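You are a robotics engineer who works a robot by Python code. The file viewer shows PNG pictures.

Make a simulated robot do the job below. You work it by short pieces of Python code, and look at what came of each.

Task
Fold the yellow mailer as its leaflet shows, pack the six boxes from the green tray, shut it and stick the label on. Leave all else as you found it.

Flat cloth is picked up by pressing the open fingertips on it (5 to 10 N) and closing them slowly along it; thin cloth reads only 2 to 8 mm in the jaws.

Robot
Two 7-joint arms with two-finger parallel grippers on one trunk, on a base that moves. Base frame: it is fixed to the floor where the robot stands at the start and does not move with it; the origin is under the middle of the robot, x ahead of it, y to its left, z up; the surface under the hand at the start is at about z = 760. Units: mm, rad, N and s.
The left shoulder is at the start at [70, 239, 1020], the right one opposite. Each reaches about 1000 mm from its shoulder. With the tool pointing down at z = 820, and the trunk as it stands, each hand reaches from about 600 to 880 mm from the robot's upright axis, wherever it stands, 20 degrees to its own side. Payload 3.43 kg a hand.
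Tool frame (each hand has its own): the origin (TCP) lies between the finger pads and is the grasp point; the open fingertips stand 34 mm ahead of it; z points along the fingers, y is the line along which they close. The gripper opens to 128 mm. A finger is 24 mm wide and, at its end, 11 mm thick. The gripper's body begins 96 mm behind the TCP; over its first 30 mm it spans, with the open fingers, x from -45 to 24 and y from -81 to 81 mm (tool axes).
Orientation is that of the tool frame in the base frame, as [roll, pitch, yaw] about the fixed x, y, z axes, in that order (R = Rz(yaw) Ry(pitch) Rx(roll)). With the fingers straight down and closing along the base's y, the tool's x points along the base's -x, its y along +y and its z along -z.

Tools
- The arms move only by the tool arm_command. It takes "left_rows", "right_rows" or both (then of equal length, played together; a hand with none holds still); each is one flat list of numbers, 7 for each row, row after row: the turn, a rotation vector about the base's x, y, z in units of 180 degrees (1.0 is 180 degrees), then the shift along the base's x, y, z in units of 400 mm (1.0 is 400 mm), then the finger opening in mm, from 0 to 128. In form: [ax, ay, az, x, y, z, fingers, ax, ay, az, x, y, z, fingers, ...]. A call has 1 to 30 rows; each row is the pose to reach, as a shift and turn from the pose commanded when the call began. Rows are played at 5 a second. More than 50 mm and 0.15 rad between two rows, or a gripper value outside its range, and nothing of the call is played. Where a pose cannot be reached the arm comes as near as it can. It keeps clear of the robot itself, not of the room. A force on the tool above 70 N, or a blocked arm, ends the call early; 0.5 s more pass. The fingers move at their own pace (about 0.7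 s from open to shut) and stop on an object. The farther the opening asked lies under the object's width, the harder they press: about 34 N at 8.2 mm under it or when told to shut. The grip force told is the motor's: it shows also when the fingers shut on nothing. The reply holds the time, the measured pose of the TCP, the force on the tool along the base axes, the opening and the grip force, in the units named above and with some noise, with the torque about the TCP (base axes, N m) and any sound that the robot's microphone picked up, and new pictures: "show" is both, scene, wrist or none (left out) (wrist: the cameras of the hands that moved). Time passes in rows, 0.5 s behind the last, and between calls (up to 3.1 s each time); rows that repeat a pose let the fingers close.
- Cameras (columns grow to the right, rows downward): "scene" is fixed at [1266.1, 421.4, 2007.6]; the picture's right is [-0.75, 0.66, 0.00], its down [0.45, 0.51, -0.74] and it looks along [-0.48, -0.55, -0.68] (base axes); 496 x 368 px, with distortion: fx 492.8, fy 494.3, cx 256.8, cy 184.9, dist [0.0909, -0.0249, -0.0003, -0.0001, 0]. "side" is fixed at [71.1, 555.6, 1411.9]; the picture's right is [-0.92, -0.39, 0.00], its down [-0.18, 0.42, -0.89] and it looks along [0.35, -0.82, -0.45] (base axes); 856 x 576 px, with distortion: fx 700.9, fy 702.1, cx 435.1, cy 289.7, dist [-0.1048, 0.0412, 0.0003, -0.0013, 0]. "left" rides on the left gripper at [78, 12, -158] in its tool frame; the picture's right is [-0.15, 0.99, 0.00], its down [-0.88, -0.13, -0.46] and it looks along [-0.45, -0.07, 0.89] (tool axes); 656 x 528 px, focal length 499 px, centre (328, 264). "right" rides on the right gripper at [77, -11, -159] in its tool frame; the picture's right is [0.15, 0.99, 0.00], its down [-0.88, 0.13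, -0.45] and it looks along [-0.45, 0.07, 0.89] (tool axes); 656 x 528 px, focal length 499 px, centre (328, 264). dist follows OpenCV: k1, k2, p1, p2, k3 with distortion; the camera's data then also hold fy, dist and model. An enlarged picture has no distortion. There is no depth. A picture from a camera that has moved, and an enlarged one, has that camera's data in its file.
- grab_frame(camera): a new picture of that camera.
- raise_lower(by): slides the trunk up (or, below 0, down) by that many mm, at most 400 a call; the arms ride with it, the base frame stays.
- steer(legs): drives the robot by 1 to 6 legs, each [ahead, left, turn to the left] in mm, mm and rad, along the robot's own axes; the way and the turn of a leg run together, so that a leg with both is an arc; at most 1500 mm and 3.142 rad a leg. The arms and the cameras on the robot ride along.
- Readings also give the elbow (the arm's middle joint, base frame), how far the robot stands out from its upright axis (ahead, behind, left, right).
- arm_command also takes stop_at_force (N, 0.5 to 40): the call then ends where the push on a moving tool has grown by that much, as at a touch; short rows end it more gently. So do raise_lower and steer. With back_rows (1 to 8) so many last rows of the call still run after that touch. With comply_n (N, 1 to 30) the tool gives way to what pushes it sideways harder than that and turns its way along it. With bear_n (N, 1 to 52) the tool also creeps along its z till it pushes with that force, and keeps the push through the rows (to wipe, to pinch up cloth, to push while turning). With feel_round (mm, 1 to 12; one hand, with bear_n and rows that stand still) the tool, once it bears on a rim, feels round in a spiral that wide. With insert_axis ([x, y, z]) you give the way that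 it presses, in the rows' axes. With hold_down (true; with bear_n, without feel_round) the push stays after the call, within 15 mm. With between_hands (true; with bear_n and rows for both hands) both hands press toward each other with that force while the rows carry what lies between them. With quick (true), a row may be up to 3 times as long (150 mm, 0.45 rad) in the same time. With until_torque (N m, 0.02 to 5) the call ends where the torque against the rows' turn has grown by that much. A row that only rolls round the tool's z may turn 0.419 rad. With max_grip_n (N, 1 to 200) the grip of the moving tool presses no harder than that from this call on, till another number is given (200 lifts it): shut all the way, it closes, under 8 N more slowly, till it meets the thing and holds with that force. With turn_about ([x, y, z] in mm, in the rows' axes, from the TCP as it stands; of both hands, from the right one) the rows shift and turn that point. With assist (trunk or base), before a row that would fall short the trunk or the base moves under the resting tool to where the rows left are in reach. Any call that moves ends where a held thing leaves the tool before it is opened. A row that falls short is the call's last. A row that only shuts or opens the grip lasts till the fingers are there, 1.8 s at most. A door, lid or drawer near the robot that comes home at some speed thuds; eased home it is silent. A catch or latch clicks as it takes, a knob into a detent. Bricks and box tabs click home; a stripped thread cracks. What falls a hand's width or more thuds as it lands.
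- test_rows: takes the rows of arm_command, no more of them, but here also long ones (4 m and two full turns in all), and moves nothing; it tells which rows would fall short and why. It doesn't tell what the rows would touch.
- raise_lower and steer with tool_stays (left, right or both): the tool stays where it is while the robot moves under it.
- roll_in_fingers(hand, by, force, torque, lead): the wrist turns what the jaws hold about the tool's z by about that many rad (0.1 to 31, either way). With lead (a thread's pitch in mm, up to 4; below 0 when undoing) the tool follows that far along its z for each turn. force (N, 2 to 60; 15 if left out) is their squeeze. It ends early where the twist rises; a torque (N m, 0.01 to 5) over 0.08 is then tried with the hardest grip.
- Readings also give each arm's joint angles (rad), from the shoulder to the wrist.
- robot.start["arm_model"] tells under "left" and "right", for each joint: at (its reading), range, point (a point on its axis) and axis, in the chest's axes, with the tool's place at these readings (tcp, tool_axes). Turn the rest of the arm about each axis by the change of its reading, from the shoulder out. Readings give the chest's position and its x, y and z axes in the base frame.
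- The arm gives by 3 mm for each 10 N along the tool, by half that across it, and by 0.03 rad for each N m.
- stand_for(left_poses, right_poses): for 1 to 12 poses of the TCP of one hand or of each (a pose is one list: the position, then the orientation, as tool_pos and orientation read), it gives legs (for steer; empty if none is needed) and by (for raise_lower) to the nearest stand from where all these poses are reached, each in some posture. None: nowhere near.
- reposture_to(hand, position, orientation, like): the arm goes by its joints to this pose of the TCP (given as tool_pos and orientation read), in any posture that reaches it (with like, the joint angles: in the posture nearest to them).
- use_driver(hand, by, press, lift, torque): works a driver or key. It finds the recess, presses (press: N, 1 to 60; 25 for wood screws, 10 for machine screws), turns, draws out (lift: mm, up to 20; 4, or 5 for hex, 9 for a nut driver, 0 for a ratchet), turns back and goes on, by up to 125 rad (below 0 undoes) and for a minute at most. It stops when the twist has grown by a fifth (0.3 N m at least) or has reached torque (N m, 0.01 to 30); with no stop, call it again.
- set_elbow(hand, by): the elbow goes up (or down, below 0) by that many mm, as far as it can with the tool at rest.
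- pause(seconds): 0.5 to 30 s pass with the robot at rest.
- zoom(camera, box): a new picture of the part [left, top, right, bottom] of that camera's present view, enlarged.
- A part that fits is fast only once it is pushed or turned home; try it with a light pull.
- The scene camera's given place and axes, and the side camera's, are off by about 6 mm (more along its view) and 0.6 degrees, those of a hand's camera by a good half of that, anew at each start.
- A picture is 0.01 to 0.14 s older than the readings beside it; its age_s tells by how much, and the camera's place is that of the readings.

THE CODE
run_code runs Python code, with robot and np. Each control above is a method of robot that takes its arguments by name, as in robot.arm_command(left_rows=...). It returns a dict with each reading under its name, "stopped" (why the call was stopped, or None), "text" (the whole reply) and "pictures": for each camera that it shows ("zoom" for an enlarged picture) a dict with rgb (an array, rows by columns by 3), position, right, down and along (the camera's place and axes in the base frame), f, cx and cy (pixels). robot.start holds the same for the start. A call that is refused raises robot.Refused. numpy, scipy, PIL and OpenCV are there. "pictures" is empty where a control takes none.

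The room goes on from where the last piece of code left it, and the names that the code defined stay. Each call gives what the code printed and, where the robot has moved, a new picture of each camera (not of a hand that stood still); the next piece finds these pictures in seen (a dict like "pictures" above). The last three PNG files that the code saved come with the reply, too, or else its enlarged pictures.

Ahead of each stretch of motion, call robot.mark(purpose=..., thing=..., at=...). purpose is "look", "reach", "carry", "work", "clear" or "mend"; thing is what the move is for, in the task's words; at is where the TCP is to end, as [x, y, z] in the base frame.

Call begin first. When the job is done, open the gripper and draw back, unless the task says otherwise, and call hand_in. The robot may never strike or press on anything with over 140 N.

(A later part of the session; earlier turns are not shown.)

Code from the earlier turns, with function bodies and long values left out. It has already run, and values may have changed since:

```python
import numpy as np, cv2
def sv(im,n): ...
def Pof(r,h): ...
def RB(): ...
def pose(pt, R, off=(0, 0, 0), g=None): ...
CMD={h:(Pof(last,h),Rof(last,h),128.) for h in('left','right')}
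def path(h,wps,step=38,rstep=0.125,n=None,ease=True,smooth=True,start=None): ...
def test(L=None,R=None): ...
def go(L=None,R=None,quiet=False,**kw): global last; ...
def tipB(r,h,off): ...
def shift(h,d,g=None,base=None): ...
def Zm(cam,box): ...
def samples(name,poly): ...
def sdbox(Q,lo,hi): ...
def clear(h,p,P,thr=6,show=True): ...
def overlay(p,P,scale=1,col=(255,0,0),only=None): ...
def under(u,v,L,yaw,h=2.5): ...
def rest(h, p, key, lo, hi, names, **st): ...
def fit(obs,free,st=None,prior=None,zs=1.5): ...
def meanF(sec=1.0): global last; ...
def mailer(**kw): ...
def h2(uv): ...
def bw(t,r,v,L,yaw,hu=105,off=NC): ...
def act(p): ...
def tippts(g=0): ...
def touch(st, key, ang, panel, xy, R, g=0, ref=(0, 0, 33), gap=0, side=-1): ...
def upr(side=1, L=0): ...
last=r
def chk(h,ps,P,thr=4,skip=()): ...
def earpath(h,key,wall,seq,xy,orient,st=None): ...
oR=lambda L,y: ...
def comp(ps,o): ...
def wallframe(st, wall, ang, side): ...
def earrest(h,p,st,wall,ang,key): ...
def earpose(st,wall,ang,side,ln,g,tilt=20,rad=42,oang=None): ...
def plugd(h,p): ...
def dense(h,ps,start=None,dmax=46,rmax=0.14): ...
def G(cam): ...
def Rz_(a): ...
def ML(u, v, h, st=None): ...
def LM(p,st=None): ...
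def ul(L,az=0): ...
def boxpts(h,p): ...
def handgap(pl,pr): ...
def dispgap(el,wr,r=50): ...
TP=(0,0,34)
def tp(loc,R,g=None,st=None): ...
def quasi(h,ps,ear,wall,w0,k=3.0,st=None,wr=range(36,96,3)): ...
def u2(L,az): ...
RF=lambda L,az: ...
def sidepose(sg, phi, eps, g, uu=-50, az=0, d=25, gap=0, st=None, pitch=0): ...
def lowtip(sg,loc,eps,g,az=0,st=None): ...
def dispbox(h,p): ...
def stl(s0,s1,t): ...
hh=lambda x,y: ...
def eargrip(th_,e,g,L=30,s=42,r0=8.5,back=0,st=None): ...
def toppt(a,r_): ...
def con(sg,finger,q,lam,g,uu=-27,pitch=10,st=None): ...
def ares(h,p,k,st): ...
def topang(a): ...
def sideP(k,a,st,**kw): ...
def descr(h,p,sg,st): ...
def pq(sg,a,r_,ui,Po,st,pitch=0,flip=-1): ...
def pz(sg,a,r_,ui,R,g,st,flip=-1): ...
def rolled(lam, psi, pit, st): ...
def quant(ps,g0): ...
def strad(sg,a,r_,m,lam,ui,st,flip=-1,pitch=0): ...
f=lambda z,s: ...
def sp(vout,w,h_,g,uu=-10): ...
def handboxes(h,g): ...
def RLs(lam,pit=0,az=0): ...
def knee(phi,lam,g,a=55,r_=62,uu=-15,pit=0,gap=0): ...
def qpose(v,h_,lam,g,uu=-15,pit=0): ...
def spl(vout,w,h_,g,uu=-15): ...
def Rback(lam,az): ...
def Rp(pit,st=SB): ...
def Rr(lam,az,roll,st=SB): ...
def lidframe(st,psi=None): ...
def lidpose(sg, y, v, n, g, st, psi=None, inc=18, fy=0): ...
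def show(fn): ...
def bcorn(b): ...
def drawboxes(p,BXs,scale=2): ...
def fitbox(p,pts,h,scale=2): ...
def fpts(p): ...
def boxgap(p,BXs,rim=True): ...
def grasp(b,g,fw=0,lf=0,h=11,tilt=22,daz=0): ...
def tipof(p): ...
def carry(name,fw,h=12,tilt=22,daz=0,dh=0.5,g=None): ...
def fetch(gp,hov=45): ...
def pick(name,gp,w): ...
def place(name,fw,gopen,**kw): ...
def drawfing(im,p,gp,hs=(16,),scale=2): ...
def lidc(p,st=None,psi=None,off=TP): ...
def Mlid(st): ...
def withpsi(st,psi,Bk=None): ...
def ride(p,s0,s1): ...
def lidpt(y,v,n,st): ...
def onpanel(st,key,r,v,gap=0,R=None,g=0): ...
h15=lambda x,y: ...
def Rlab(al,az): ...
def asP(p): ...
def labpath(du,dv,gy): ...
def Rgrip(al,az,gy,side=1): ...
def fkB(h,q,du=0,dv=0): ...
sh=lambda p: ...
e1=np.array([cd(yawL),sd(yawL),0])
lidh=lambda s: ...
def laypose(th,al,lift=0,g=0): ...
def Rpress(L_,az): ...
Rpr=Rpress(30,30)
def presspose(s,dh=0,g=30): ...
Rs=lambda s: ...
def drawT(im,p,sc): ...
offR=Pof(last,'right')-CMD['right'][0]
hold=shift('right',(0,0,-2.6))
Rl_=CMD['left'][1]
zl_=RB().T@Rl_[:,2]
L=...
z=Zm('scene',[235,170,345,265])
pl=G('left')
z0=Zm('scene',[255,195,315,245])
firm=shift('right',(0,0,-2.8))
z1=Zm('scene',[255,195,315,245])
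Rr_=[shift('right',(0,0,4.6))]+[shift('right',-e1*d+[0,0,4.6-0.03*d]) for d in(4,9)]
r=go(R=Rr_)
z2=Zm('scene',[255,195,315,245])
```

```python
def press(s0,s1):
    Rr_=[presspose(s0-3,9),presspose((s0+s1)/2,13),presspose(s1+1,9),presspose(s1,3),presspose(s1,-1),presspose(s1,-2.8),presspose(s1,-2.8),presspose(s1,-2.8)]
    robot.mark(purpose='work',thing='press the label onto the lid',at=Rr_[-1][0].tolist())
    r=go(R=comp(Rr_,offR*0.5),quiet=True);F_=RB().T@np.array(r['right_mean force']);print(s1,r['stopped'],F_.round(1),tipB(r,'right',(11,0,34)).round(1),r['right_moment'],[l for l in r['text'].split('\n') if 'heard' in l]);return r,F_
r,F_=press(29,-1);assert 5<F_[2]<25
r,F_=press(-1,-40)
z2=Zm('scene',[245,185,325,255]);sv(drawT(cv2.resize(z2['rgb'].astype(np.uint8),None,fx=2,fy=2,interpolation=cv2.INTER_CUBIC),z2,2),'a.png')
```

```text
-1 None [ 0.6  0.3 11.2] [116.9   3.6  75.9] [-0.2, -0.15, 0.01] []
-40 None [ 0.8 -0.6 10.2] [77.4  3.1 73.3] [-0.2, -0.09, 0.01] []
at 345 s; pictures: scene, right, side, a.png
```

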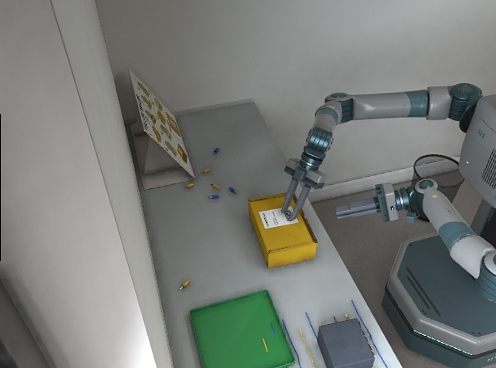

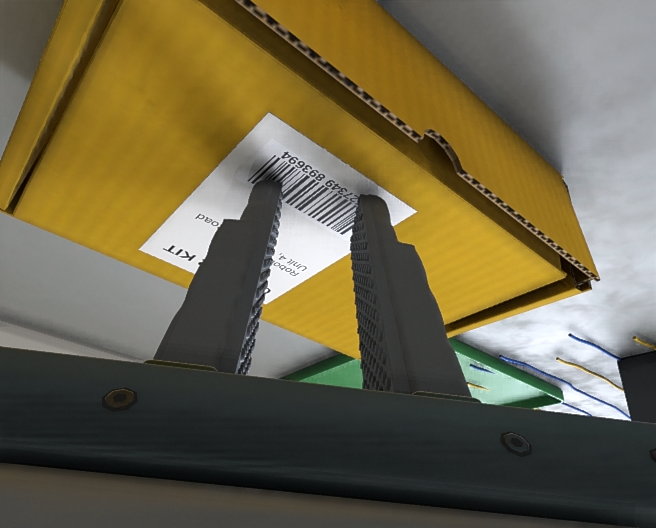

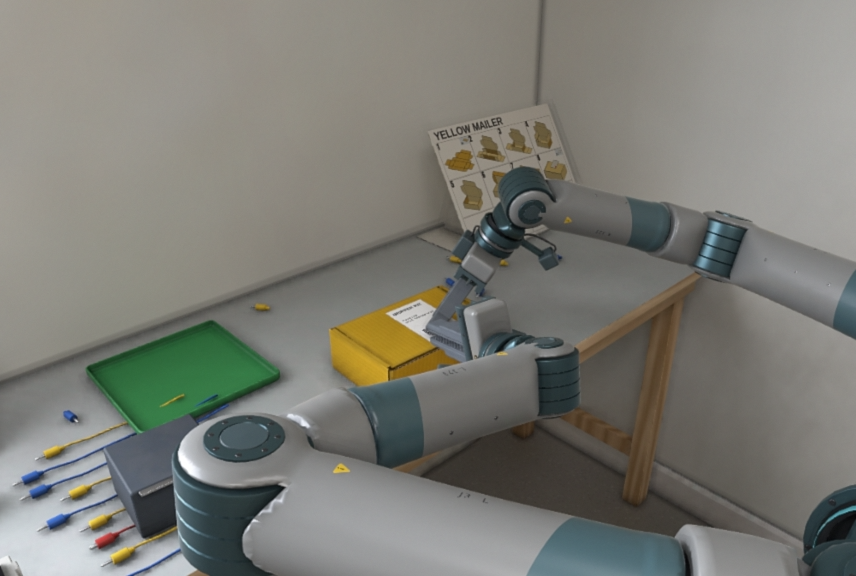

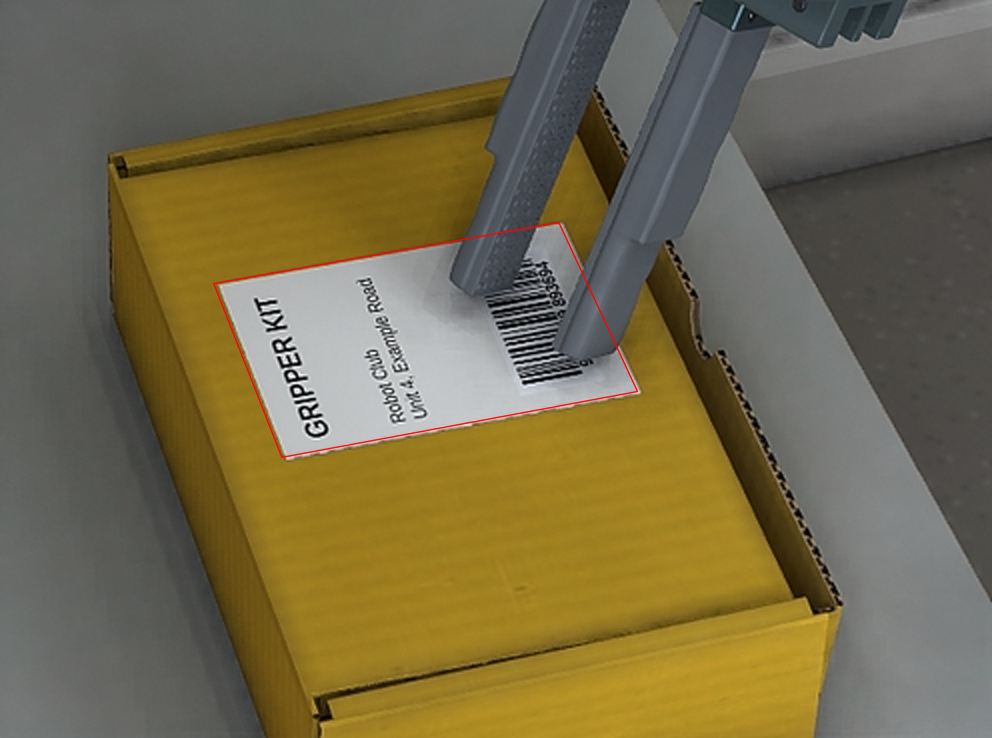

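```python
t0=tipof(CMD['right'])
Rr_=path('right',[pose(t0+[-4,-3,35],Rpr,TP,30),pose((20,-90,175),Rpr,TP,70),pose((-15,-150,200),Rpr,TP,70)],step=36)
Rr_=[(a,b,30 if i<3 else 70) for i,(a,b,_) in enumerate(Rr_)]
L=[(a,b,70) for a,b,_ in path('left',[shift('left',(0,85,35))],n=len(Rr_))]
rr=test(L,Rr_);assert 'every row' in rr['text'];print(min(handgap(a,b) for a,b in zip(L,Rr_)))
robot.mark(purpose='clear',thing='yellow mailer with its label',at=Rr_[-1][0].tolist())
r=go(L,Rr_)
z2=Zm('scene',[235,180,335,275]);sv(cv2.resize(z2['rgb'].astype(np.uint8),None,fx=2,fy=2,interpolation=cv2.INTER_CUBIC),'a.png')
zs_=Zm('side',[320,270,515,415]);sv(zs_['rgb'],'b.png')
s0=robot.start['pictures']
now=G('scene');sv(np.hstack([cv2.resize(s0['scene']['rgb'].astype(np.uint8),None,fx=1.5,fy=1.5),cv2.resize(now['rgb'].astype(np.uint8),None,fx=1.5,fy=1.5)]),'c.png')
```

```text
every row is in reach
59.0
left tcp [-57.5 207.9 203.8] cmd [-58.4 207.9 204.1] z [ 0.91  -0.287 -0.301] x [ 0.277  0.958 -0.077] F [ 1.7 -0.2  0.1] M [ 0.04 -0.01  0.02] w 69.4 gf 0.0 q [1.728, 0.817, -1.709, 2.375, 0.346, -1.225, 0.072]
right tcp [ -29.8 -159.   229.3] cmd [ -29.7 -158.5  229.4] z [ 0.429  0.252 -0.867] x [-0.75  -0.436 -0.498] F [ 0.1 -0.4  0.1] M [ 0.    0.   -0.02] w 69.6 gf 0.1 q [1.564, 0.826, -1.061, 1.826, -1.684, 1.588, -2.698]
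t 347.5 chest [-236.5, 16.1, 1020.8] stopped: None ["left joints allow a turn about the tool's z of: [3.84, -4.712]", "right joints allow a turn about the tool's z of: [5.76, -0.175]", 'stops so far: 1, the hardest at 75 N']
at 347 s; pictures: scene, right, left, side, a.png, b.png, c.png
```

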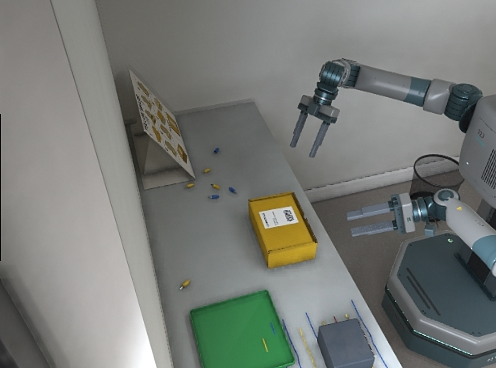

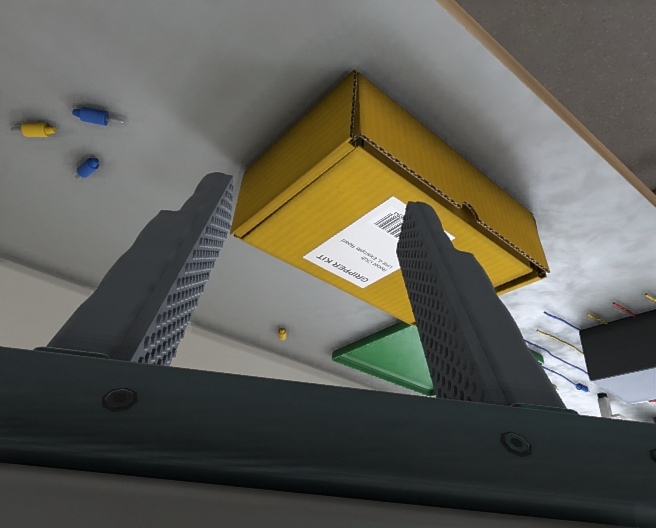

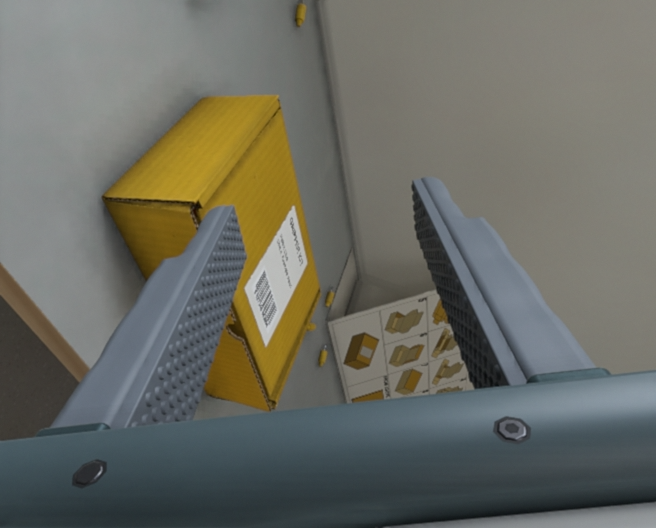

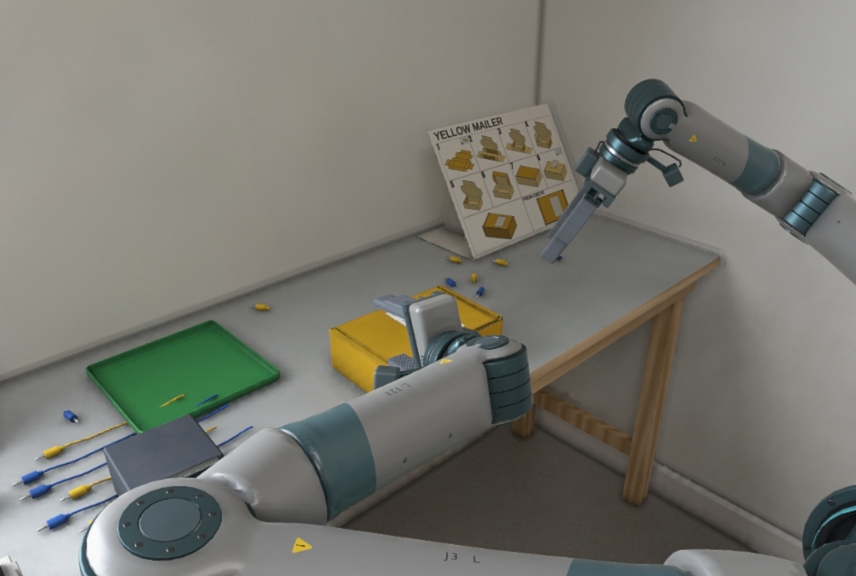

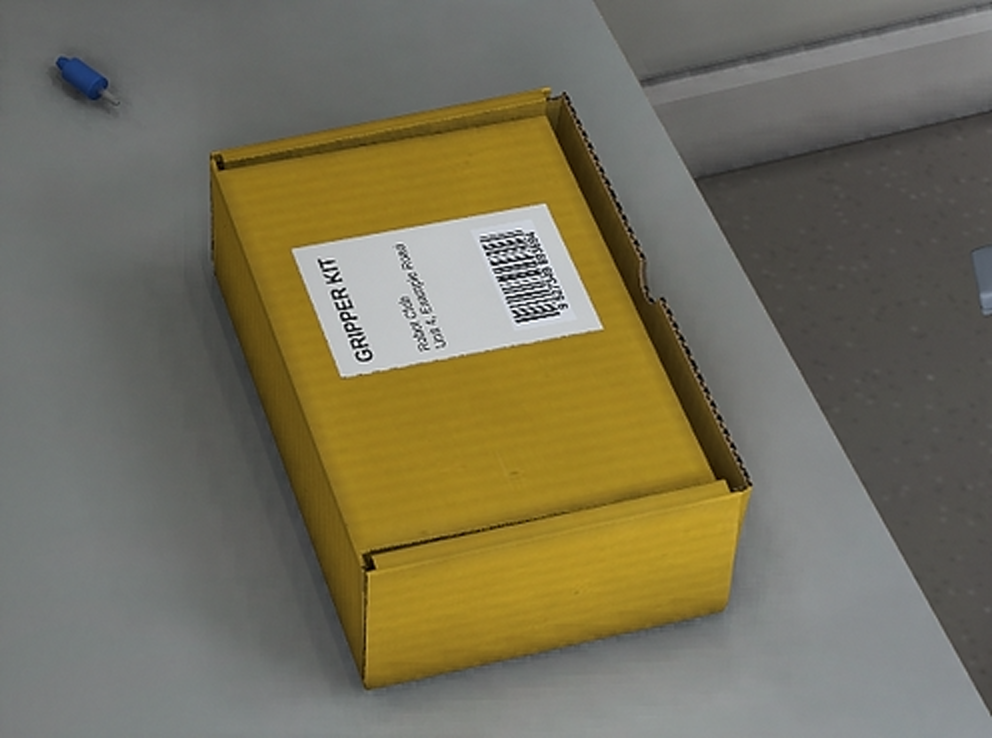

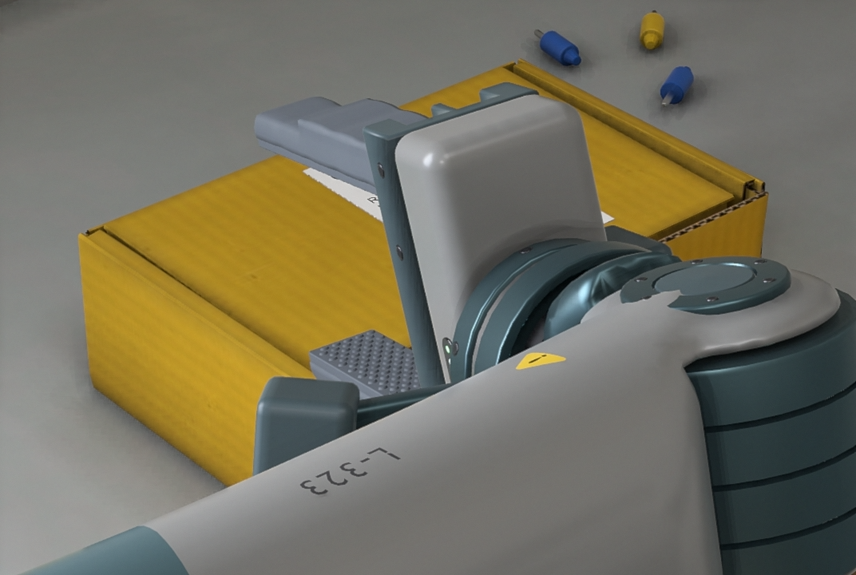

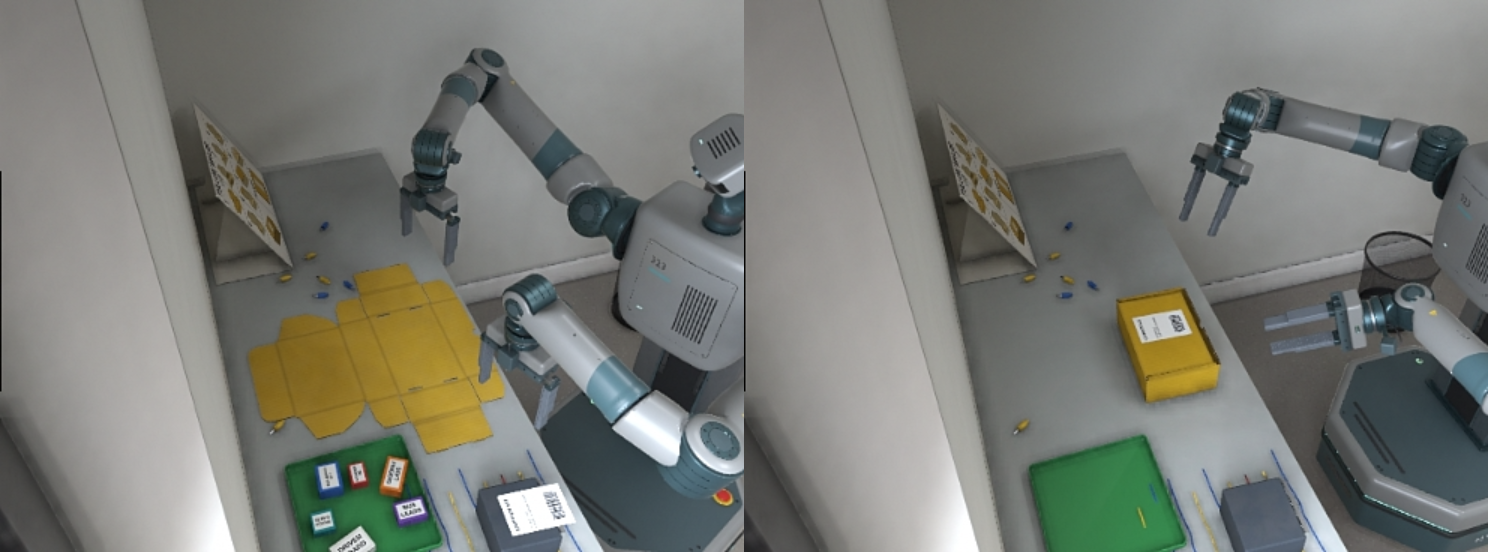

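Request:
hand_in()

```text
Handed in.
```

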